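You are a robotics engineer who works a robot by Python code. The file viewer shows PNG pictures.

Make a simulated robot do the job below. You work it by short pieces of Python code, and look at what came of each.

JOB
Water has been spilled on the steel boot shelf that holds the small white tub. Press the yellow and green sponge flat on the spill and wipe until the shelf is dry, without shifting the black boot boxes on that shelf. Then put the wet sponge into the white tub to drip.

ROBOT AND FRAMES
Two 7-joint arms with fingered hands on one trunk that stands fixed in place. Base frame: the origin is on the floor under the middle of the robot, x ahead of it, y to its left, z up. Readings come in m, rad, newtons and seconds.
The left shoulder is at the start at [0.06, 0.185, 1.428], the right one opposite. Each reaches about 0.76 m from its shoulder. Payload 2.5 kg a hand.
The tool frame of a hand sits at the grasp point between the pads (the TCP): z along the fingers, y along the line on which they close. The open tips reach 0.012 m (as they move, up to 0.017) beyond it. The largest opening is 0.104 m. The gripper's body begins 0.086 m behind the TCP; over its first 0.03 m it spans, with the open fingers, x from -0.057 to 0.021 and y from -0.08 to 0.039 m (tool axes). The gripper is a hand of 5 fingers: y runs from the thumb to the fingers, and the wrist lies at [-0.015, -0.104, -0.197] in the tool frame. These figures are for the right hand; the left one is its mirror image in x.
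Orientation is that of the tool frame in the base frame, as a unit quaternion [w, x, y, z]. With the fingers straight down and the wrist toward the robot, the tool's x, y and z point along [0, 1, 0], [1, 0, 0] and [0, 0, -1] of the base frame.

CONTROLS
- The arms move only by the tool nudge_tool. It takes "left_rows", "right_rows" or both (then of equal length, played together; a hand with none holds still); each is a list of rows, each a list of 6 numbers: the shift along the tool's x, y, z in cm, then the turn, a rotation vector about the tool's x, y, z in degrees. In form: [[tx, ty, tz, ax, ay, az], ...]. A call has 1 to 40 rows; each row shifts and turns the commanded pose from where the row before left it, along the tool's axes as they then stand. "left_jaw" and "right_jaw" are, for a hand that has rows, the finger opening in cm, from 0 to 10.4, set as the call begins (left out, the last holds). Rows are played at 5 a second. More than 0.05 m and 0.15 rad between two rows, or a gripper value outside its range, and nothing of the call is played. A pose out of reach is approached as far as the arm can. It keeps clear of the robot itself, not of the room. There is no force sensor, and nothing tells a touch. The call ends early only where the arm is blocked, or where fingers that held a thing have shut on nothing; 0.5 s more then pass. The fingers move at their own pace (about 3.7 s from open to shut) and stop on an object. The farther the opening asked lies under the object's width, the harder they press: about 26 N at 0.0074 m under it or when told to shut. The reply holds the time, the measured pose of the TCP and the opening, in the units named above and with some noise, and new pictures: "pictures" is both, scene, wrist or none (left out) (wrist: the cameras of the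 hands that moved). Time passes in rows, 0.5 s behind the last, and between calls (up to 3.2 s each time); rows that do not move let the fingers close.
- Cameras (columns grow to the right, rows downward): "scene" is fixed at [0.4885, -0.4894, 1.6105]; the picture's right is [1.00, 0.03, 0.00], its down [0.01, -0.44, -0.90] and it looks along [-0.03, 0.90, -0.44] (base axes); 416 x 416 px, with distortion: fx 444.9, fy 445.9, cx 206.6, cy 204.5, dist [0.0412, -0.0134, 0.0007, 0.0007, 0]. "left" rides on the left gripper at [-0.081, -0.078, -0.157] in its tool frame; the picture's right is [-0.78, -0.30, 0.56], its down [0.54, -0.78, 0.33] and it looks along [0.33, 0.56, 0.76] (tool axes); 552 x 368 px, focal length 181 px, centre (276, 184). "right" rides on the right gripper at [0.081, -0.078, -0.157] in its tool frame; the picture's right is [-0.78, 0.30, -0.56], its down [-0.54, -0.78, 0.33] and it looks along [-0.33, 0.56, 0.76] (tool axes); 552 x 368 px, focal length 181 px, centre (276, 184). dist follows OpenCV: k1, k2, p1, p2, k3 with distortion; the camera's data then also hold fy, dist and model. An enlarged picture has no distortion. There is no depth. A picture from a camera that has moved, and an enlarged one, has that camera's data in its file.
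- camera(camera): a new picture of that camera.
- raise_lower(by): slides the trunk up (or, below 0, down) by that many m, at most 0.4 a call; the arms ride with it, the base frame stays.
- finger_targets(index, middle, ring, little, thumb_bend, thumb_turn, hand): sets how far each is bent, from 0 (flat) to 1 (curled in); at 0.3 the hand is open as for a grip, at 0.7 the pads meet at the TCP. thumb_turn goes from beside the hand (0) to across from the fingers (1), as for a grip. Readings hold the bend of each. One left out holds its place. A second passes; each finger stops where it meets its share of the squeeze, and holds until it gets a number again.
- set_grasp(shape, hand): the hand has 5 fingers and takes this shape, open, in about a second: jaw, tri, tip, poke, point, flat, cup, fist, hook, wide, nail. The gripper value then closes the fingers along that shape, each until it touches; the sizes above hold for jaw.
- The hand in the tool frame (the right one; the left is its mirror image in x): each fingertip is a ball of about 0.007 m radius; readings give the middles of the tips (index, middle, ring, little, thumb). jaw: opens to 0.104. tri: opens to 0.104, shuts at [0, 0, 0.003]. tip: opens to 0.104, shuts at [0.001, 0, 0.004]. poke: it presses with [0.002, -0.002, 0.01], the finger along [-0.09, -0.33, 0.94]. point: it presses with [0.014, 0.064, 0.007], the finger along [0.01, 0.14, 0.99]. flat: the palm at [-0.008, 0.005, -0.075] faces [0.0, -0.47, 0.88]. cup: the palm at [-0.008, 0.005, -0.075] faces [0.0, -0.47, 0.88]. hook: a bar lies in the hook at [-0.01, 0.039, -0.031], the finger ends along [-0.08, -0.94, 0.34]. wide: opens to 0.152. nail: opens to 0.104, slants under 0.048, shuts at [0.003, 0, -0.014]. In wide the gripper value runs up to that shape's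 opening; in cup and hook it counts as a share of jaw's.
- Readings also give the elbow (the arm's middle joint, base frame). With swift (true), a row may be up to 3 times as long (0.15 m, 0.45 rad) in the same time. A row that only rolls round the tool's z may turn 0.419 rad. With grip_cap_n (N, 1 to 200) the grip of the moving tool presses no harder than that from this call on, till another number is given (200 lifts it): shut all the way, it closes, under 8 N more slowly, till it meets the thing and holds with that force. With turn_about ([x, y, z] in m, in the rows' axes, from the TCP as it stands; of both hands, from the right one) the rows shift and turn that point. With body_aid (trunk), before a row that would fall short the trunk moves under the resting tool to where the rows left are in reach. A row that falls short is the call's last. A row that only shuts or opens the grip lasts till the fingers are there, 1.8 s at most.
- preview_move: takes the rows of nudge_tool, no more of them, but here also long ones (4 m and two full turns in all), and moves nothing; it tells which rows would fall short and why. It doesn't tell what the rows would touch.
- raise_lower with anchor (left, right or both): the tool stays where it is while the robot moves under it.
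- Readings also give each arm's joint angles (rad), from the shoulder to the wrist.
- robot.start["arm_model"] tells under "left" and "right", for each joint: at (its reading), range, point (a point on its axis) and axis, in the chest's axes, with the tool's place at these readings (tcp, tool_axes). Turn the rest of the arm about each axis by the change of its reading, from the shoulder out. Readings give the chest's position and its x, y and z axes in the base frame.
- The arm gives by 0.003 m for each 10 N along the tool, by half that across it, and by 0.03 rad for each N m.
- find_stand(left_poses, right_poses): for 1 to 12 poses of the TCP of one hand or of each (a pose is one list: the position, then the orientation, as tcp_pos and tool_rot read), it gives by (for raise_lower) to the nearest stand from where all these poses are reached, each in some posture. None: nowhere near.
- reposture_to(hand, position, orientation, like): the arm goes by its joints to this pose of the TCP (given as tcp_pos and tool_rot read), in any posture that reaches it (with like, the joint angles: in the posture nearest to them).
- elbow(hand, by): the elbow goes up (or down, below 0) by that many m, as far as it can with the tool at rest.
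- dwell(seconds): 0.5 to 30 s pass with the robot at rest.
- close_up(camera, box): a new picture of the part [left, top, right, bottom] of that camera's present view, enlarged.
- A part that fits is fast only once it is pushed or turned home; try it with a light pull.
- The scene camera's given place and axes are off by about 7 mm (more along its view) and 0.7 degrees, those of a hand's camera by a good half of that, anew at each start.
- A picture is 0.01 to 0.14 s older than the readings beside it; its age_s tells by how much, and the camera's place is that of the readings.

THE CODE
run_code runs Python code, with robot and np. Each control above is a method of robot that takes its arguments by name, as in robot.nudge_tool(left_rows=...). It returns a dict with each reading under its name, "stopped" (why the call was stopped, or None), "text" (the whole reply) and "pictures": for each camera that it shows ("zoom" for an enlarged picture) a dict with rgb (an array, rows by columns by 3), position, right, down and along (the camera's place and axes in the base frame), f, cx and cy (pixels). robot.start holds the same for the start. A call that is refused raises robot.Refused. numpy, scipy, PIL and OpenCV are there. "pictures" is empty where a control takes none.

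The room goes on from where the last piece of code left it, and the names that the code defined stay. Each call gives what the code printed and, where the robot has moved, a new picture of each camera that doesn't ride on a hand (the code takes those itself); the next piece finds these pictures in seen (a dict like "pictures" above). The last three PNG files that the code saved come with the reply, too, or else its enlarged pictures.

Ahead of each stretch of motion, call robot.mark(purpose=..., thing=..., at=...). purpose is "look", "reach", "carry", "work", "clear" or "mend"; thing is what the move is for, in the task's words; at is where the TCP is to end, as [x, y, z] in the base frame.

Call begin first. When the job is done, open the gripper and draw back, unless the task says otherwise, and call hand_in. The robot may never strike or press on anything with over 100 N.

Request:
begin()

```text
The code runs in /workdir/runs/start0.
time: 0.0
left_tcp_pos: [0.2594, 0.2818, 1.4246]
left_tool_rot: [0.0, 0.707, 0.707, 0.0]
left_width: 0.1034
left_shape: jaw
left_bend: [0.3, 0.3, 0.3, 0.3, 0.3, 0.97]
left_fingertips: [[-0.0064, 0.0578, 0.0029], [0.0107, 0.059, 0.0045], [0.0276, 0.0593, -0.0003], [0.0426, 0.0567, -0.0186], [0.0003, -0.0592, 0.0022]]
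left_joint angles: [-0.159, 1.534, 1.281, 2.335, 1.895, -1.927, 0.789]
left_elbow: [0.0676, 0.4563, 1.4347]
right_tcp_pos: [0.4408, 0.0408, 1.4107]
right_tool_rot: [-0.001, 0.707, 0.707, -0.001]
right_width: 0.1037
right_shape: jaw
right_bend: [0.3, 0.3, 0.3, 0.3, 0.3, 0.97]
right_fingertips: [[0.0058, 0.0576, 0.0029], [-0.0115, 0.0587, 0.0037], [-0.0287, 0.0586, -0.0003], [-0.0426, 0.0575, -0.0182], [-0.0004, -0.0594, 0.0022]]
right_joint angles: [1.913, 0.197, -1.286, 1.632, -1.861, 1.801, -1.782]
right_elbow: [0.3116, -0.2195, 1.5234]
trunk travel left (down, up): [-0.823, 0.117]
chest position: [0.0001, -0.0003, 1.428]
chest axes: [[1.0, 0.0, 0.0], [0.0, 1.0, 0.0], [0.0, 0.0, 1.0]]
at 0 s; pictures: scene
```

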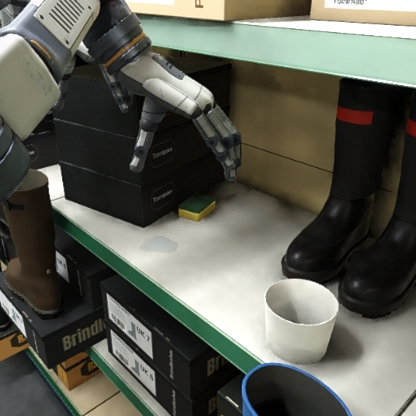

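```python
from PIL import Image
print(robot.start.keys())
print(robot.start['arm_model'])
s=robot.start['pictures']['scene']
print({k:v for k,v in s.items() if k!='rgb'})
r=robot.camera(camera='right'); pr=r['pictures']['right']; Image.fromarray(pr['rgb']).resize((1104,736)).save('r.png')
print({k:v for k,v in pr.items() if k!='rgb'})
r=robot.camera(camera='left'); pl=r['pictures']['left']; Image.fromarray(pl['rgb']).resize((1104,736)).save('l.png')
z=robot.close_up(camera='scene',box=[0,0,416,416]); print(z['text']); zz=z['pictures']['zoom']; print(zz['rgb'].shape); Image.fromarray(zz['rgb']).save('z.png')
```

```text
dict_keys(['stopped', 'text', 'time', 'left_tcp_pos', 'left_tool_rot', 'left_width', 'left_shape', 'left_bend', 'left_fingertips', 'left_joint angles', 'left_elbow', 'right_tcp_pos', 'right_tool_rot', 'right_width', 'right_shape', 'right_bend', 'right_fingertips', 'right_joint angles', 'right_elbow', 'trunk travel left (down, up)', 'chest position', 'chest axes', 'pictures', 'arm_model'])
{'left': {'at': [-0.15848, 1.53345, 1.2809, 2.3349, 1.89508, -1.92684, 0.78924], 'range': [[-1.15192, 2.96706], [-0.40143, 2.56563], [-2.56563, 2.56563], [0.03491, 2.51327], [-2.86234, 2.86234], [-2.00713, 2.00713], [-3.00197, 3.00197]], 'point': [[0.06, 0.1262, 0.0], [0.06, 0.185, 0.0], [0.0595, 0.2659, -0.003], [0.0671, 0.4555, 0.0081], [0.0993, 0.4151, 0.0762], [0.1554, 0.2974, 0.1957], [0.1885, 0.2974, 0.1518]], 'axis': [[0.0, -1.0, 0.0], [0.9875, 0.0, -0.1577], [0.0059, -0.9993, 0.0369], [0.9012, -0.0107, -0.4332], [-0.3169, 0.6655, -0.6757], [-0.5673, -0.704, -0.4273], [-0.6019, 0.0003, 0.7986]], 'slides': [False, False, False, False, False, False, False], 'tcp': [0.2598, 0.2824, -0.0016], 'tool_axes': [[0.0007, 1.0, 0.0001], [1.0, -0.0007, 0.0001], [0.0001, 0.0001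, -1.0]]}, 'right': {'at': [1.91323, 0.19635, -1.28683, 1.63188, -1.8607, 1.8017, -1.78268], 'range': [[-1.15192, 2.96706], [-0.40143, 2.56563], [-2.56563, 2.56563], [0.03491, 2.51327], [-2.86234, 2.86234], [-2.00713, 2.00713], [-3.00197, 3.00197]], 'point': [[0.06, -0.1262, 0.0], [0.06, -0.185, 0.0], [0.1348, -0.2008, 0.0267], [0.3111, -0.2189, 0.0954], [0.3318, -0.1424, 0.1279], [0.3364, 0.0258, 0.182], [0.3694, 0.0258, 0.138]], 'axis': [[0.0, -1.0, 0.0], [0.3357, 0.0, -0.942], [0.9239, -0.1951, 0.3293], [-0.3738, -0.2748, 0.8859], [0.0259, 0.9516, 0.3061], [-0.7816, 0.2102, -0.5873], [0.6007, 0.0003, -0.7995]], 'slides': [False, False, False, False, False, False, False], 'tcp': [0.4405, 0.0409, -0.0154], 'tool_axes': [[-0.0003, 1.0, 0.0002], [1.0, 0.0003, -0.0014], [-0.0014, 0.0002, -1.0]]}}
{'position': array([ 0.4885, -0.4894,  1.6105]), 'right': array([0.9994, 0.0337, 0.    ]), 'down': array([ 0.015 , -0.4439, -0.896 ]), 'along': array([-0.0302,  0.8954, -0.4441]), 'f': 444.9, 'cx': 206.6, 'cy': 204.5, 'fy': 445.9, 'dist': array([ 0.0412, -0.0134,  0.0007,  0.0007,  0.    ]), 'model': 'radial', 'age_s': 0.077}
{'position': array([0.3629, 0.1228, 1.5695]), 'right': array([ 0.2969, -0.7765,  0.5557]), 'down': array([-0.7774, -0.5345, -0.3315]), 'along': array([ 0.5545, -0.3336, -0.7624]), 'f': 181.2, 'cx': 276.0, 'cy': 184.0, 'age_s': 0.072}
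1.01 times; it has an f, cx and cy of its own
(416, 416, 3)
at 0 s; pictures: r.png, l.png, z.png
```

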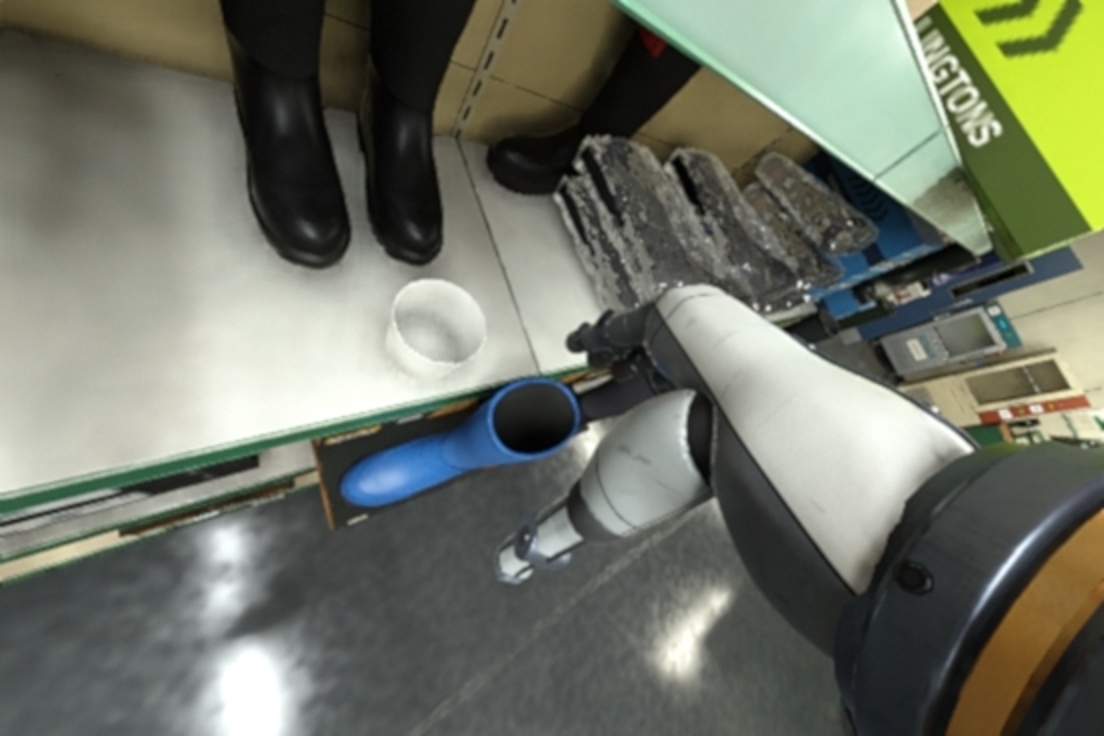

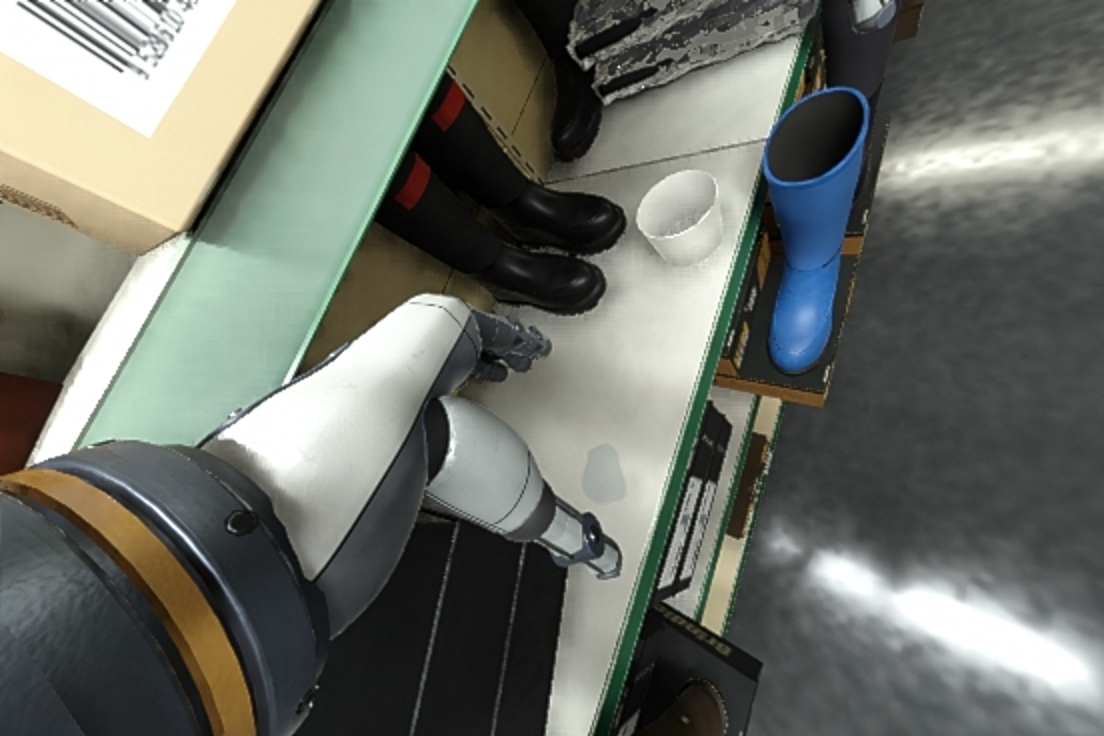

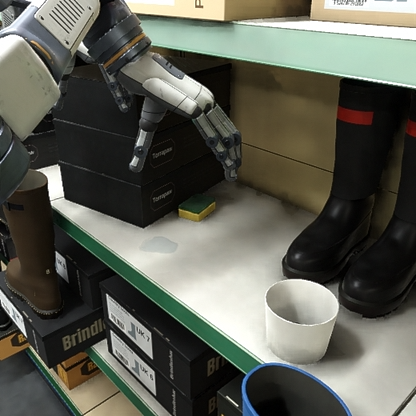

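```python
def zoom(cam,box,name):
    z=robot.close_up(camera=cam,box=box); p=z['pictures']['zoom']; 
    im=Image.fromarray(p['rgb']); im=im.resize((im.width*2,im.height*2),Image.LANCZOS); im.save(name); print(name,p['rgb'].shape,{k:v for k,v in p.items() if k!='rgb'}); return p
zs=zoom('scene',[125,170,235,280],'a.png')
zl=zoom('left',[256,180,376,300],'b.png')
zt=zoom('scene',[245,260,355,370],'c.png')
```

```text
a.png (416, 416, 3) {'position': array([ 0.4885, -0.4894,  1.6105]), 'right': array([0.9994, 0.0337, 0.    ]), 'down': array([ 0.015 , -0.4439, -0.896 ]), 'along': array([-0.0302,  0.8954, -0.4441]), 'f': 1684.2, 'cx': 308.4, 'cy': 130.7, 'age_s': 0.077}
b.png (368, 552, 3) {'position': array([0.1815, 0.2026, 1.5829]), 'right': array([-0.2955, -0.7763, -0.5569]), 'down': array([-0.777 ,  0.5344, -0.3326]), 'along': array([ 0.5558,  0.3344, -0.7612]), 'f': 555.6, 'cx': 153.3, 'cy': 12.3, 'age_s': 0.074}
c.png (416, 416, 3) {'position': array([ 0.4885, -0.4894,  1.6105]), 'right': array([0.9994, 0.0337, 0.    ]), 'down': array([ 0.015 , -0.4439, -0.896 ]), 'along': array([-0.0302,  0.8954, -0.4441]), 'f': 1691.8, 'cx': -145.1, 'cy': -208.6, 'age_s': 0.077}
at 0 s; pictures: a.png, b.png, c.png
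```

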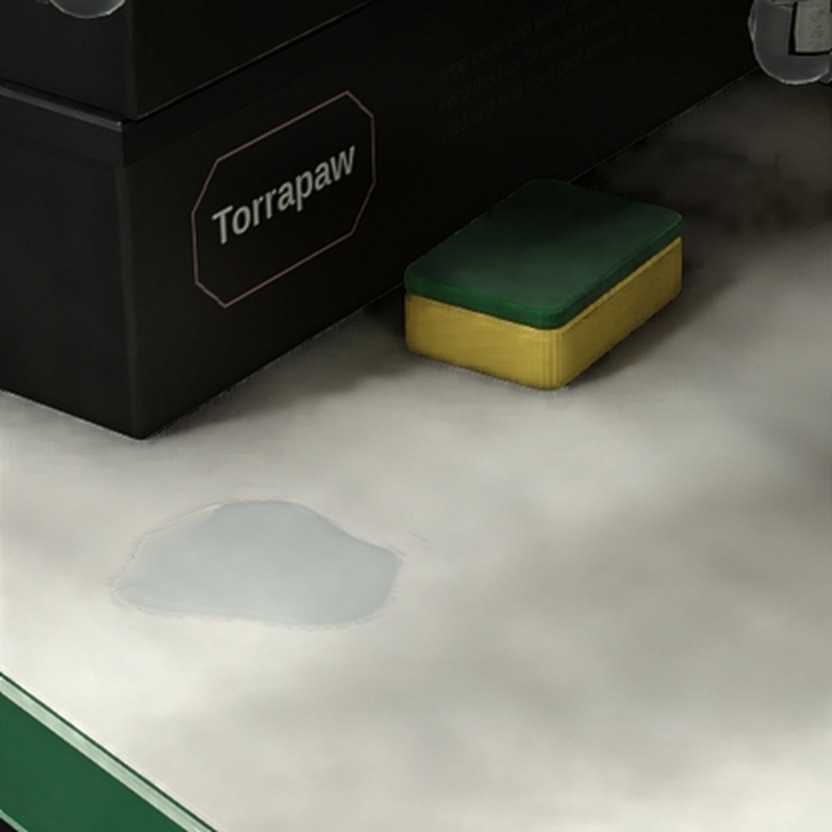

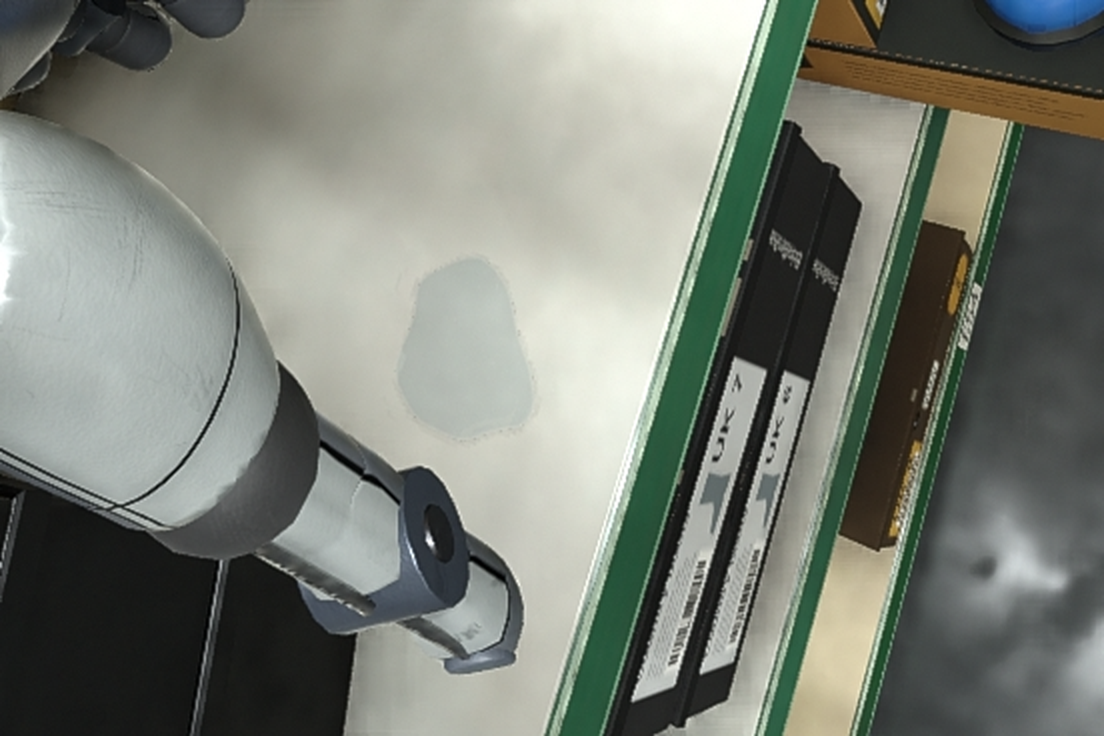

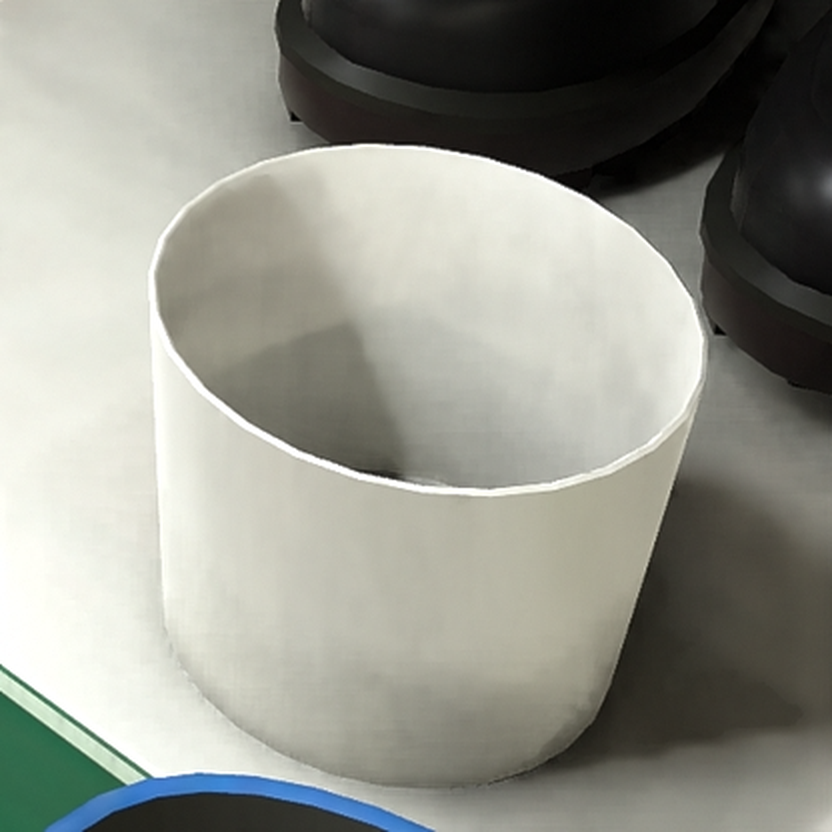

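```python
def ray(p,u,v,sc=1):
    u=u/sc; v=v/sc
    d=p['along']+p['right']*(u-p['cx'])/p['f']+p['down']*(v-p['cy'])/p.get('fy',p['f'])
    return np.array(p['position']),d/np.linalg.norm(d)
def tri(*rs):
    A=np.zeros((3,3));b=np.zeros(3)
    for o,d in rs:
        M=np.eye(3)-np.outer(d,d);A+=M;b+=M@o
    x=np.linalg.solve(A,b)
    return x,[round(float(np.linalg.norm(np.cross(x-o,d))),4) for o,d in rs]
def onz(r,z):
    o,d=r; return o+d*(z-o[2])/d[2]
def proj(p,x,sc=1):
    d=np.array(x)-p['position']; return np.array([p['cx']+p['f']*(d@p['right'])/(d@p['along']),p['cy']+p.get('fy',p['f'])*(d@p['down'])/(d@p['along'])])*sc
np.set_printoptions(precision=4,suppress=True)
print('spill',tri(ray(zs,260,567,2),ray(zl,467,354,2)))
print('tub',tri(ray(zt,428,318,2),ray(pl,678,203,2),ray(pr,438,322,2)))
zl2=zoom('left',[300,60,420,140],'a.png')
zr2=zoom('right',[170,120,290,200],'b.png')
zl3=zoom('left',[200,230,380,350],'c.png')
```

```text
spill (array([0.3435, 0.4197, 1.0488]), [0.0014, 0.0014])
tub (array([0.6276, 0.1078, 1.1397]), [0.0028, 0.004, 0.0059])
a.png (368, 552, 3) {'position': array([0.1815, 0.2026, 1.5829]), 'right': array([-0.2955, -0.7763, -0.5569]), 'down': array([-0.777 ,  0.5344, -0.3326]), 'along': array([ 0.5558,  0.3344, -0.7612]), 'f': 833.4, 'cx': -110.4, 'cy': 570.4, 'age_s': 0.074}
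b.png (368, 552, 3) {'position': array([0.3629, 0.1228, 1.5695]), 'right': array([ 0.2969, -0.7765,  0.5557]), 'down': array([-0.7774, -0.5345, -0.3315]), 'along': array([ 0.5545, -0.3336, -0.7624]), 'f': 833.4, 'cx': 487.6, 'cy': 294.4, 'age_s': 0.072}
c.png (368, 552, 3) {'position': array([0.1815, 0.2026, 1.5829]), 'right': array([-0.2955, -0.7763, -0.5569]), 'down': array([-0.777 ,  0.5344, -0.3326]), 'along': array([ 0.5558,  0.3344, -0.7612]), 'f': 555.6, 'cx': 233.1, 'cy': -141.1, 'age_s': 0.074}
at 0 s; pictures: a.png, b.png, c.png
```

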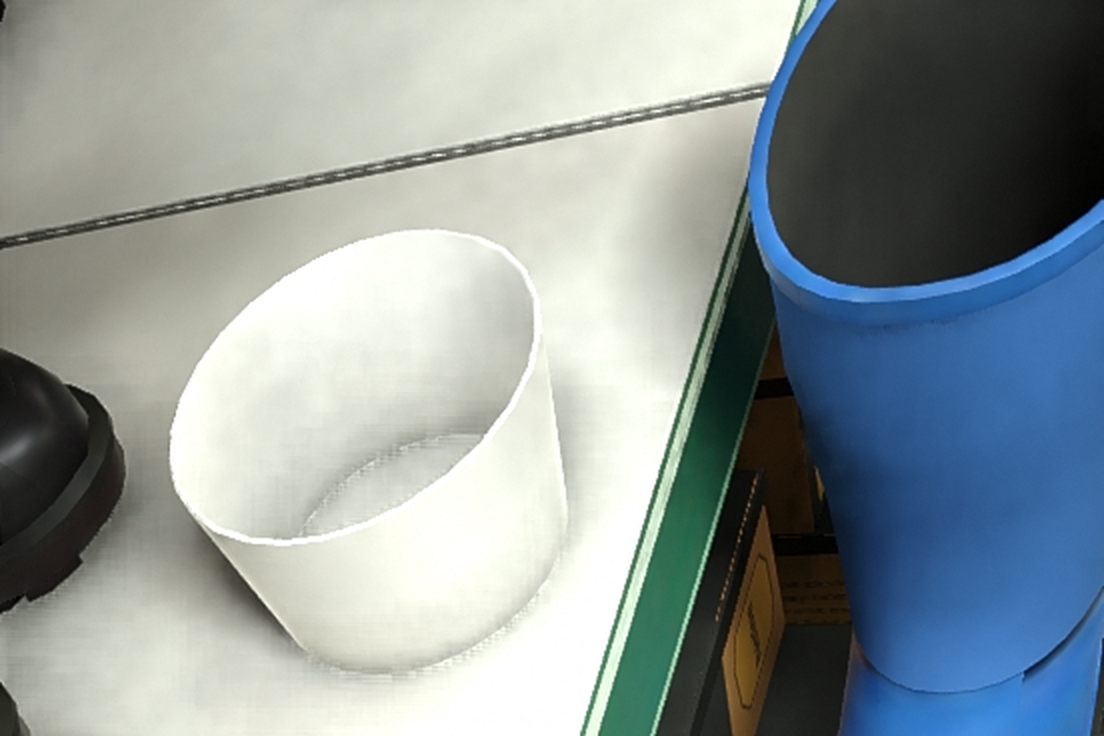

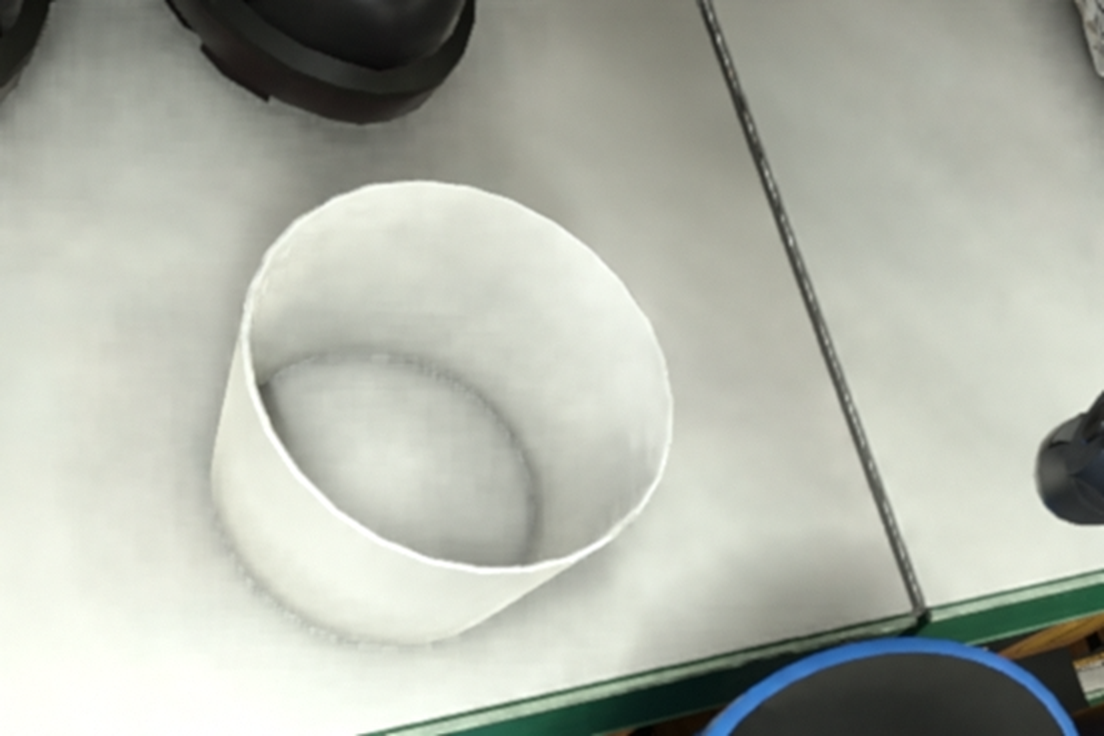

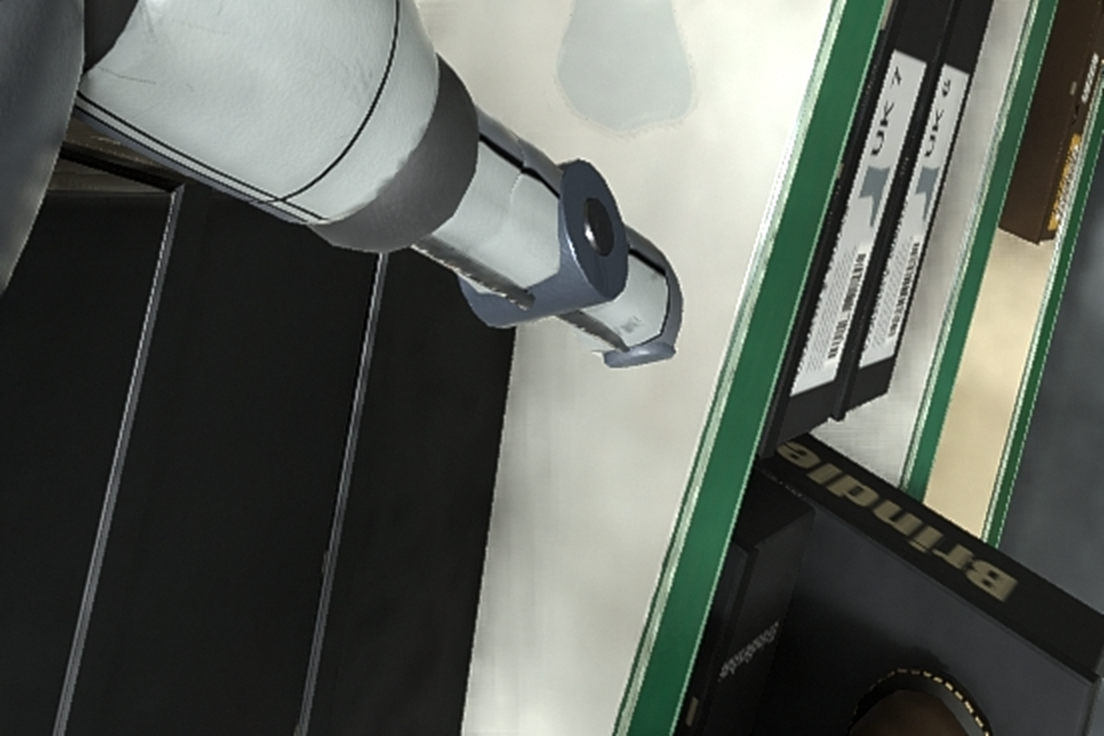

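```python
from scipy.optimize import least_squares
# tub rim
rim={'s':(zt,[(152,280),(200,198),(280,156),(380,146),(480,159),(600,206),(680,280),(705,350),(690,410),(620,462),(490,493),(370,478),(250,428),(175,355)]),
'l':(zl2,[(171,460),(190,385),(260,294),(340,248),(430,230),(500,247),(538,300),(533,365),(483,440),(400,503),(290,543),(215,528)]),
'r':(zr2,[(246,320),(270,250),(330,200),(420,182),(500,198),(580,242),(650,325),(671,410),(655,485),(590,547),(500,570),(410,553),(320,495),(262,410)])}
def f(x,keys):
    r=[]
    for k in keys:
        p,pts=rim[k]
        for u,v in pts:
            q=onz(ray(p,u,v,2),x[2]); r.append(np.hypot(q[0]-x[0],q[1]-x[1])-x[3])
    return r
for keys in ['slr','lr','sl','sr']:
    o=least_squares(f,[.63,.1,1.14,.06],args=(keys,)); print(keys,o.x,np.std(o.fun))
for Z in [1.04,1.05]:
  print('Z',Z)
  print('edge s',[onz(ray(zs,u,v,2),Z) for u,v in [(0,672),(218,830)]],[onz(ray(zt,u,v,2),Z) for u,v in [(0,665),(150,777)]])
  print('edge l',[onz(ray(zl3,u,v,2),Z) for u,v in [(830,0),(613,735)]],[onz(ray(zl2,u,v,2),Z) for u,v in [(748,185),(580,735)]])
  print('edge r',[onz(ray(zr2,u,v,2),Z) for u,v in [(370,735),(920,610),(1103,570)]],onz(ray(pr,0,493,2),Z))
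  print('seam l',[onz(ray(zl2,u,v,2),Z) for u,v in [(0,242),(768,90)]],'r',[onz(ray(zr2,u,v,2),Z) for u,v in [(704,0),(920,610)]])
  print('box s',[onz(ray(zs,u,v,2),Z) for u,v in [(0,390),(143,439),(400,285),(750,70)]])
  print('box l',[onz(ray(zl3,u,v,2),Z) for u,v in [(515,330),(463,735)]])
  print('sponge bottom',[onz(ray(zs,u,v,2),Z) for u,v in [(403,349),(555,394),(686,289)]])
  print('spill s',[onz(ray(zs,u,v,2),Z) for u,v in [(116,593),(150,535),(225,503),(290,503),(395,555),(385,605),(320,627),(200,617)]])
  print('spill l',[onz(ray(zl,u,v,2),Z) for u,v in [(475,258),(422,280),(398,375),(420,420),(465,439),(520,425),(533,390),(505,285)]])
```

```text
slr [0.6301 0.1077 1.1414 0.0602] 0.003966594861262739
lr [0.6469 0.1063 1.1243 0.0633] 0.0018048056641345523
sl [0.6261 0.107  1.1417 0.0593] 0.0016790219769587645
sr [0.6303 0.107  1.1424 0.0603] 0.00460311613963554
Z 1.04
edge s [array([0.2706, 0.3716, 1.04  ]), array([0.3486, 0.293 , 1.04  ])] [array([0.5356, 0.1011, 1.04  ]), array([0.5674, 0.0682, 1.04  ])]
edge l [array([0.3197, 0.3167, 1.04  ]), array([0.0888, 0.5462, 1.04  ])] [array([ 0.6852, -0.0544,  1.04  ]), array([0.5269, 0.106 , 1.04  ])]
edge r [array([0.5647, 0.0703, 1.04  ]), array([ 0.7236, -0.0895,  1.04  ]), array([ 0.7963, -0.1635,  1.04  ])] [0.3119 0.3271 1.04  ]
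seam l [array([0.9563, 0.1557, 1.04  ]), array([ 0.7173, -0.0824,  1.04  ])] r [array([0.9249, 0.1095, 1.04  ]), array([ 0.7236, -0.0895,  1.04  ])]
box s [array([0.2349, 0.551 , 1.04  ]), array([0.2911, 0.5176, 1.04  ]), array([0.3689, 0.6381, 1.04  ]), array([0.5008, 0.8483, 1.04  ])]
box l [array([0.2458, 0.5358, 1.04  ]), array([0.1026, 0.624 , 1.04  ])]
sponge bottom [array([0.3747, 0.5868, 1.04  ]), array([0.4314, 0.5547, 1.04  ]), array([0.4764, 0.6384, 1.04  ])]
spill s [array([0.2985, 0.418 , 1.04  ]), array([0.3036, 0.4539, 1.04  ]), array([0.3254, 0.4753, 1.04  ]), array([0.347, 0.476, 1.04 ]), array([0.385 , 0.4441, 1.04  ]), array([0.3847, 0.4138, 1.04  ]), array([0.3656, 0.4003, 1.04  ]), array([0.3272, 0.4048, 1.04  ])]
spill l [array([0.3878, 0.3977, 1.04  ]), array([0.3916, 0.4309, 1.04  ]), array([0.3521, 0.464 , 1.04  ]), array([0.326 , 0.4608, 1.04  ]), array([0.3075, 0.4407, 1.04  ]), array([0.3019, 0.4102, 1.04  ]), array([0.314 , 0.3968, 1.04  ]), array([0.3672, 0.3883, 1.04  ])]
Z 1.05
edge s [array([0.2744, 0.3566, 1.05  ]), array([0.3511, 0.2793, 1.05  ])] [array([0.5348, 0.0908, 1.05  ]), array([0.566 , 0.0584, 1.05  ])]
edge l [array([0.3172, 0.3146, 1.05  ]), array([0.0905, 0.5399, 1.05  ])] [array([ 0.6759, -0.0496,  1.05  ]), array([0.5205, 0.1078, 1.05  ])]
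edge r [array([0.5609, 0.0713, 1.05  ]), array([ 0.7168, -0.0854,  1.05  ]), array([ 0.7881, -0.158 ,  1.05  ])] [0.3129 0.3232 1.05  ]
seam l [array([0.942 , 0.1566, 1.05  ]), array([ 0.7074, -0.0772,  1.05  ])] r [array([0.9142, 0.1098, 1.05  ]), array([ 0.7168, -0.0854,  1.05  ])]
box s [array([0.2393, 0.5328, 1.05  ]), array([0.2946, 0.4999, 1.05  ]), array([0.371 , 0.6184, 1.05  ]), array([0.5006, 0.8249, 1.05  ])]
box l [array([0.2446, 0.5297, 1.05  ]), array([0.1041, 0.6162, 1.05  ])]
sponge bottom [array([0.3767, 0.5679, 1.05  ]), array([0.4324, 0.5364, 1.05  ]), array([0.4766, 0.6187, 1.05  ])]
spill s [array([0.3018, 0.4021, 1.05  ]), array([0.3069, 0.4374, 1.05  ]), array([0.3282, 0.4584, 1.05  ]), array([0.3495, 0.4591, 1.05  ]), array([0.3869, 0.4278, 1.05  ]), array([0.3865, 0.398 , 1.05  ]), array([0.3677, 0.3847, 1.05  ]), array([0.3301, 0.3892, 1.05  ])]
spill l [array([0.384 , 0.3941, 1.05  ]), array([0.3877, 0.4267, 1.05  ]), array([0.3489, 0.4592, 1.05  ]), array([0.3233, 0.456 , 1.05  ]), array([0.3052, 0.4363, 1.05  ]), array([0.2997, 0.4064, 1.05  ]), array([0.3115, 0.3932, 1.05  ]), array([0.3637, 0.3849, 1.05  ])]
at 0 s; pictures: none, as the robot has not moved
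```

```python
za=zoom('scene',[40,0,260,220],'a.png')
zb=zoom('scene',[216,0,416,200],'b.png')
zc=zoom('left',[0,0,330,220],'c.png')
im=np.array(Image.open('a.png')).astype(float)/255; Image.fromarray((im**0.5*255).astype('uint8')).save('a.png')
```

```text
a.png (416, 416, 3) {'position': array([ 0.4885, -0.4894,  1.6105]), 'right': array([0.9994, 0.0337, 0.    ]), 'down': array([ 0.015 , -0.4439, -0.896 ]), 'along': array([-0.0302,  0.8954, -0.4441]), 'f': 844.6, 'cx': 314.7, 'cy': 385.5, 'age_s': 0.077}
b.png (416, 416, 3) {'position': array([ 0.4885, -0.4894,  1.6105]), 'right': array([0.9994, 0.0337, 0.    ]), 'down': array([ 0.015 , -0.4439, -0.896 ]), 'along': array([-0.0302,  0.8954, -0.4441]), 'f': 933.9, 'cx': -19.6, 'cy': 425.3, 'age_s': 0.077}
c.png (368, 552, 3) {'position': array([0.1815, 0.2026, 1.5829]), 'right': array([-0.2955, -0.7763, -0.5569]), 'down': array([-0.777 ,  0.5344, -0.3326]), 'along': array([ 0.5558,  0.3344, -0.7612]), 'f': 303.1, 'cx': 461.7, 'cy': 307.8, 'age_s': 0.074}
at 0 s; pictures: b.png, c.png, a.png
```

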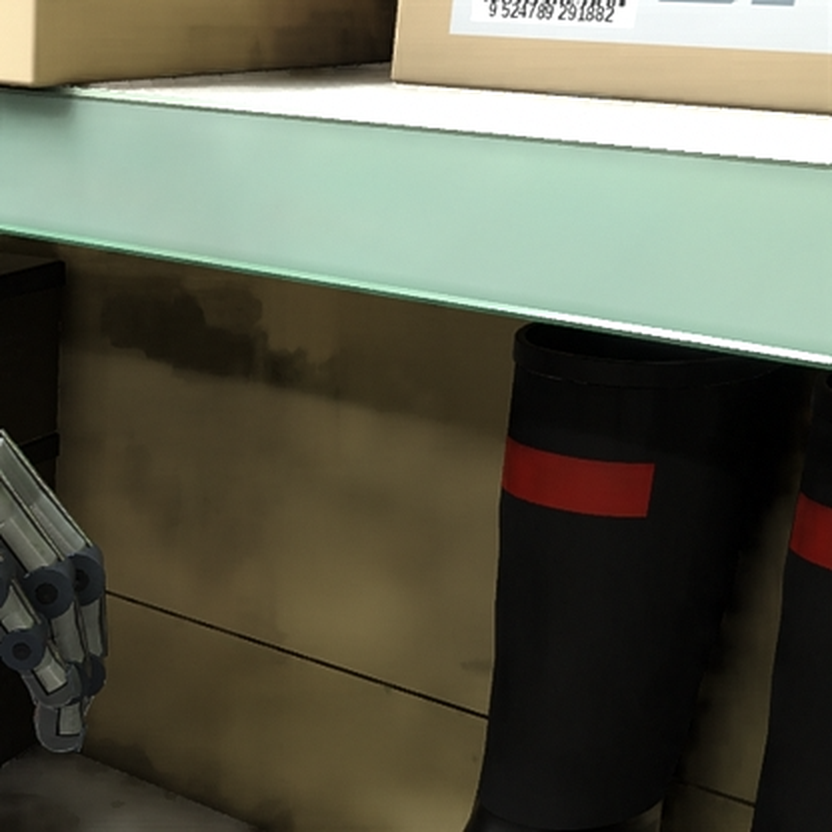

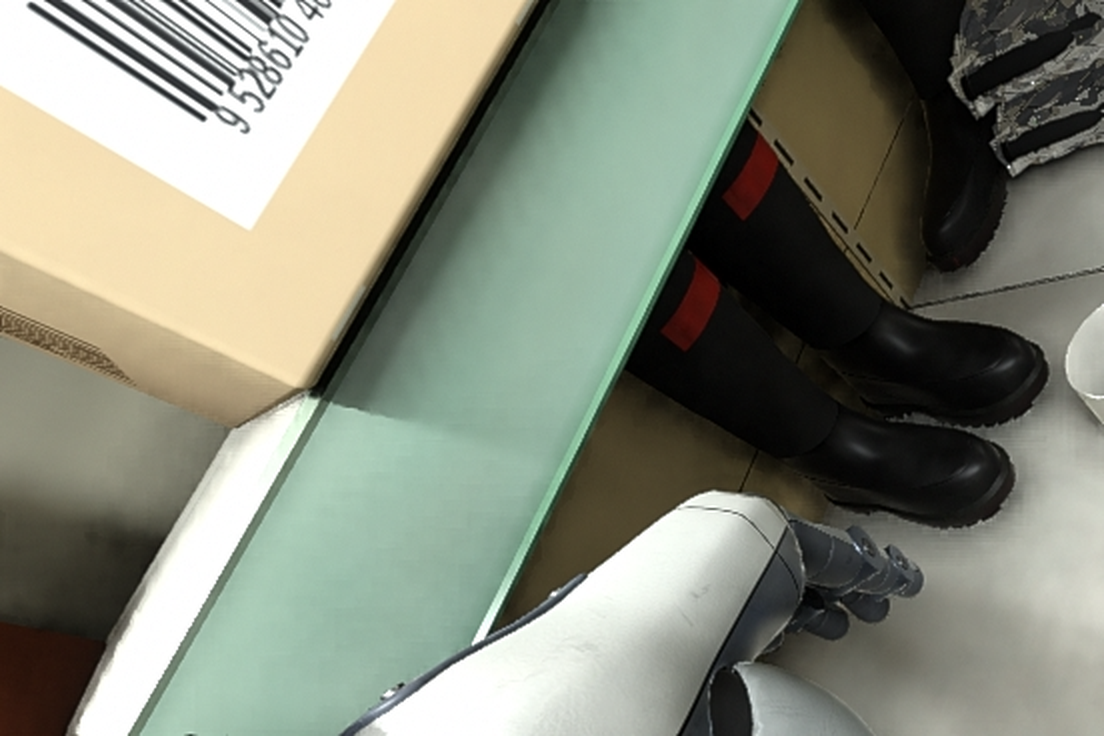

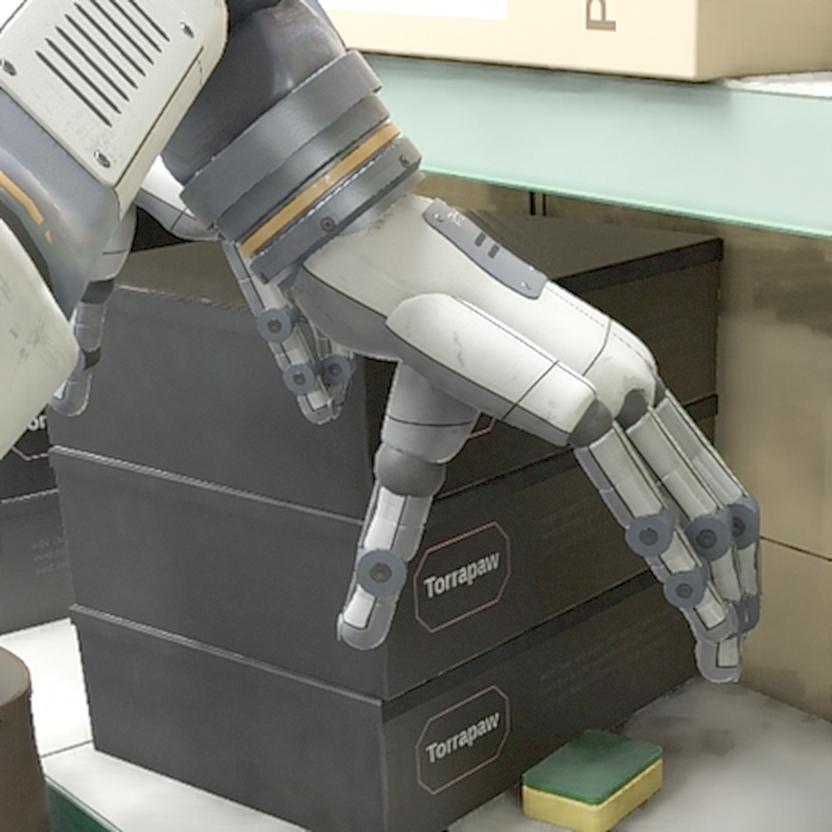

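```python
N=np.array([1,1,0])/2**.5; U=np.array([1,-1,0])/2**.5
def line2(rs):
    A=[];b=[]
    for o,d in rs:
        o2=np.array([o@N,o[2]]);d2=np.array([d@N,d[2]]);d2/=np.linalg.norm(d2);n=np.array([-d2[1],d2[0]]);A.append(n);b.append(n@o2)
    A=np.array(A);b=np.array(b);x=np.linalg.lstsq(A,b,rcond=None)[0];return x,A@x-b
print('lower edge',line2([ray(zb,0,232,2),ray(zb,830,370,2),ray(zc,803,0,2),ray(zc,490,630,2),ray(pr,612,3,2),ray(pr,980,260,2)]))
print('upper edge',line2([ray(zb,80,93,2),ray(zb,830,165,2),ray(zc,310,400,2),ray(zc,130,735,2),ray(pr,895,0,2)]))
print('front edge of shelf', .631/2**.5)
Z=1.048
c0=onz(ray(zs,143,439,2),Z); print(c0)
def hgt(r,xy):
    o,d=r; t=((np.array(xy[:2])-o[:2])@d[:2])/(d[:2]@d[:2]); return o+t*d
print(hgt(ray(za,383,702,2),c0),hgt(ray(za,372,522,2),c0))
print('left corner',onz(ray(za,95,749,2),Z),hgt(ray(za,50,447,2),onz(ray(za,95,749,2),Z)))
for H in [1.37,1.38,1.39]: print(H,onz(ray(za,723,238,2),H),onz(ray(za,550,281,2),H),onz(ray(za,115,286,2),H),onz(ray(za,250,310,2),H))
# sponge
zs2=zoom('scene',[162,172,232,242],'a.png')
print('blue boot',tri(ray(pl,816,135,2),ray(pr,533,418,2)))
```

```text
lower edge (array([0.4843, 1.5186]), array([ 0.0062,  0.0085,  0.0052,  0.0032, -0.0048, -0.0183]))
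upper edge (array([0.3682, 1.5741]), array([ 0.0016,  0.0035, -0.0036, -0.0029,  0.0014]))
front edge of shelf 0.44618437892871143
[0.2939 0.5035 1.048 ]
[0.2955 0.5038 1.1651] [0.2965 0.504  1.2862]
left corner [0.0377 0.669  1.048 ] [0.039  0.6695 1.2849]
1.37 [0.519  1.0565 1.37  ] [0.382  0.8458 1.37  ] [0.0523 0.814  1.37  ] [0.1767 0.7265 1.37  ]
1.38 [0.5177 0.9922 1.38  ] [0.3865 0.7903 1.38  ] [0.0705 0.7598 1.38  ] [0.1896 0.6759 1.38  ]
1.39 [0.5164 0.9279 1.39  ] [0.3909 0.7348 1.39  ] [0.0886 0.7056 1.39  ] [0.2026 0.6254 1.39  ]
a.png (416, 416, 3) {'position': array([ 0.4885, -0.4894,  1.6105]), 'right': array([0.9994, 0.0337, 0.    ]), 'down': array([ 0.015 , -0.4439, -0.896 ]), 'along': array([-0.0302,  0.8954, -0.4441]), 'f': 2644.2, 'cx': 264.9, 'cy': 193.3, 'age_s': 0.077}
blue boot (array([ 0.5995, -0.0808,  1.1093]), [0.0022, 0.0022])
at 0 s; pictures: a.png
```

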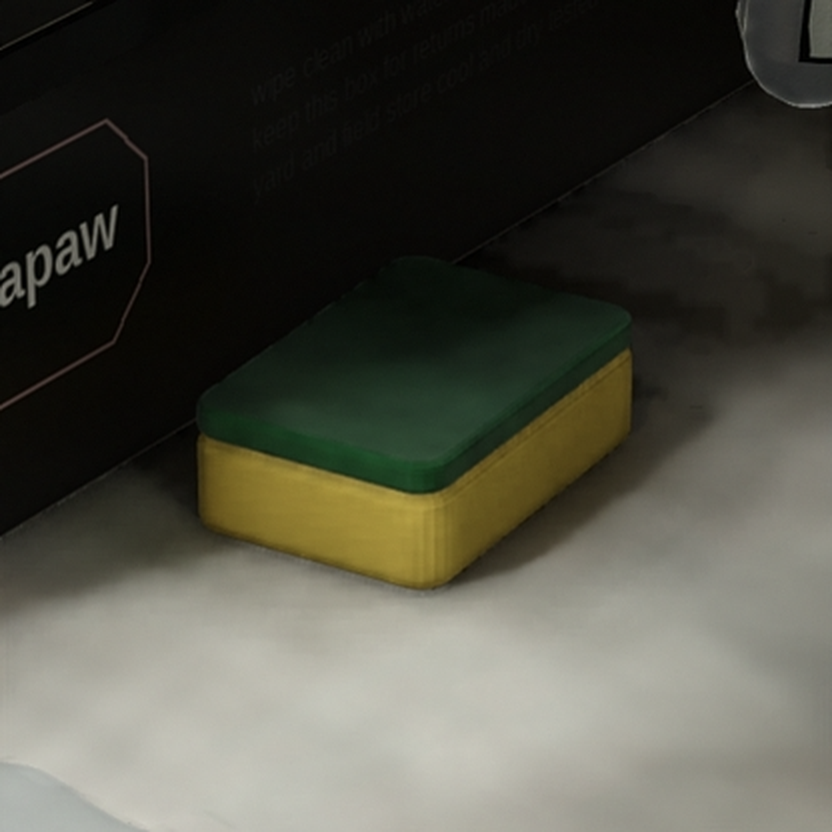

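```python
def sp_corners(x,Z):
    cx,cy,th,L,W,H=x
    a=np.array([np.cos(th),np.sin(th),0]);b=np.array([np.sin(th),-np.cos(th),0]);c=np.array([cx,cy,Z]);h=np.array([0,0,H])
    B=[c-a*L/2+b*W/2,c-a*L/2-b*W/2,c+a*L/2+b*W/2,c+a*L/2-b*W/2]
    return [q+h for q in B]+B
obs={0:(435,468),1:(185,407),2:(645,309),3:(408,250),4:(435,597),5:(188,526),6:(643,428)}
for Z in [1.044,1.048,1.052]:
    o=least_squares(lambda x:np.concatenate([proj(zs2,sp_corners(x,Z)[i],2)-np.array(uv) for i,uv in obs.items()]),[.427,.593,1.08,.09,.06,.03]); print(Z,o.x,np.degrees(o.x[2]),np.std(o.fun))
from scipy.spatial.transform import Rotation as Rot, Slerp
AM=robot.start['arm_model']
def fk(side,q,chest=np.array([0,0,1.428])):
    m=AM[side]; R=np.eye(3); t=np.zeros(3); pts=[]
    for i in range(7):
        p=np.array(m['point'][i]);a=np.array(m['axis'][i]);a=a/np.linalg.norm(a)
        pts.append(R@p+t+chest)
        Ri=Rot.from_rotvec(a*(q[i]-m['at'][i])).as_matrix()
        t=R@(p-Ri@p)+t; R=R@Ri
    return R@np.array(m['tcp'])+t+chest, R@np.array(m['tool_axes']).T, np.array(pts)
print(fk('left',robot.start['left_joint angles']))
def Rtool(yaw,pitch=0,roll=0):
    y=np.array([np.cos(np.radians(yaw)),np.sin(np.radians(yaw)),0]);z=np.array([0,0,-1.]);R=np.c_[np.cross(y,z),y,z]
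    return R@Rot.from_rotvec([np.radians(pitch),0,0]).as_matrix()@Rot.from_rotvec([0,np.radians(roll),0]).as_matrix()
def quat(R):
    q=Rot.from_matrix(R).as_quat(); return [q[3],q[0],q[1],q[2]]
for yaw in [0,30,62,90,120,152,-28]:
    for nm,P in [('sponge',[.427,.597,1.07]),('spill',[.343,.42,1.07]),('tub',[.628,.107,1.13])]:
        r=robot.find_stand(left_poses=[list(P)+quat(Rtool(yaw))]); print(yaw,nm,r['text'].replace('\n',' | '))
```

```text
1.044 [0.4262 0.6047 1.0791 0.0962 0.0656 0.0314] 61.827723283340134 1.3481873358512455
1.048 [0.4266 0.597  1.0791 0.0956 0.0651 0.0311] 61.82772333108146 1.3481873358370504
1.052 [0.4271 0.5892 1.0791 0.0949 0.0646 0.0309] 61.82772337102951 1.3481873358426797
(array([0.2598, 0.2824, 1.4263]), array([[ 0.0009,  1.    , -0.0004],
       [ 1.    , -0.0009,  0.001 ],
       [ 0.001 , -0.0004, -1.    ]]), array([[0.06  , 0.1262, 1.428 ],
       [0.06  , 0.185 , 1.428 ],
       [0.0595, 0.2659, 1.425 ],
       [0.0671, 0.4555, 1.4362],
       [0.0993, 0.415 , 1.5043],
       [0.1555, 0.2973, 1.6237],
       [0.1886, 0.2973, 1.5798]]))
0 sponge by: -0.1
0 spill by: 0.0
0 tub by: -0.1
30 sponge by: -0.1
30 spill by: 0.0
30 tub by: 0.0
62 sponge by: -0.1
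62 spill by: 0.0
62 tub by: None
90 sponge by: -0.1
90 spill by: 0.0
90 tub by: None
120 sponge by: None
120 spill by: 0.0
120 tub by: None
152 sponge by: None
152 spill by: -0.1
152 tub by: None
-28 sponge by: None
-28 spill by: 0.0
-28 tub by: -0.1
at 0 s; pictures: scene
```

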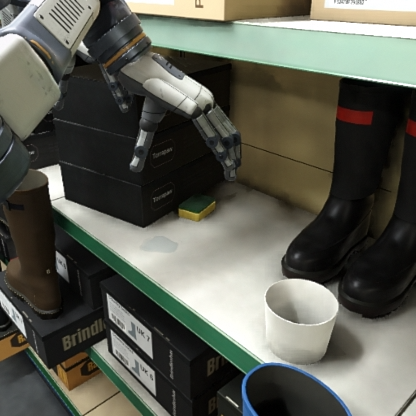

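```python
from PIL import ImageDraw
def Rq(q): return Rot.from_quat([q[1],q[2],q[3],q[0]]).as_matrix()
st=robot.start
zh=zoom('scene',[115,55,250,190],'a.png')
zh2=zoom('scene',[45,50,145,150],'b.png')
for p,nm,side in [(zh,'a.png','right'),(zh2,'b.png','left')]:
    im=Image.fromarray(((np.array(Image.open(nm))/255.)**0.6*255).astype('uint8')); d=ImageDraw.Draw(im)
    R=Rq(st[side+'_tool_rot']);P=np.array(st[side+'_tcp_pos'])
    for t in st[side+'_fingertips']:
        u,v=proj(p,P+R@np.array(t),2); d.ellipse([u-3,v-3,u+3,v+3],fill='red'); print(side,u,v)
    im.save(nm)
# tub bottom
pts=[(268,385),(320,360),(380,356),(450,378),(505,425),(533,485),(528,555)]
for nm,p,pp in [('inner',zr2,pts),('outer r',zr2,[(218,520),(260,590),(330,635),(400,645)]),('outer s',zt,[(170,650),(230,730),(330,773),(430,788),(520,772),(590,725)])]:
    Q=np.array([onz(ray(p,u,v,2),1.05) for u,v in pp]); o=least_squares(lambda x:np.hypot(Q[:,0]-x[0],Q[:,1]-x[1])-x[2],[.63,.1,.05]); print(nm,o.x)
for k in 'slr':
    o=least_squares(lambda x:f([x[0],x[1],1.141,x[2]],k),[.63,.1,.06]); print(k,o.x)
```

```text
a.png (416, 416, 3) {'position': array([ 0.4885, -0.4894,  1.6105]), 'right': array([0.9994, 0.0337, 0.    ]), 'down': array([ 0.015 , -0.4439, -0.896 ]), 'along': array([-0.0302,  0.8954, -0.4441]), 'f': 1372.1, 'cx': 282.1, 'cy': 459.3, 'age_s': 0.077}
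b.png (416, 416, 3) {'position': array([ 0.4885, -0.4894,  1.6105]), 'right': array([0.9994, 0.0337, 0.    ]), 'down': array([ 0.015 , -0.4439, -0.896 ]), 'along': array([-0.0302,  0.8954, -0.4441]), 'f': 1859.5, 'cx': 672.3, 'cy': 641.8, 'age_s': 0.077}
right 698.8209116172692 648.7841267759588
right 705.0465252565098 683.0483966178285
right 706.1353719760806 696.1993553124821
right 703.6734573955985 634.9635265951154
right 132.73633824121544 647.9618052089527
left 645.6920277119293 452.64203048130184
left 668.1985102662812 440.55317193473
left 683.1718778427123 399.5402829930757
left 677.9459272541858 299.15526263159893
left 99.64653221010303 436.9885627630365
inner [0.6373 0.1065 0.0501]
outer r [0.6326 0.1079 0.0506]
outer s [0.6236 0.1089 0.0519]
s [0.6245 0.107  0.0591]
l [0.6289 0.1079 0.0599]
r [0.637  0.1084 0.0617]
at 0 s; pictures: a.png, b.png
```

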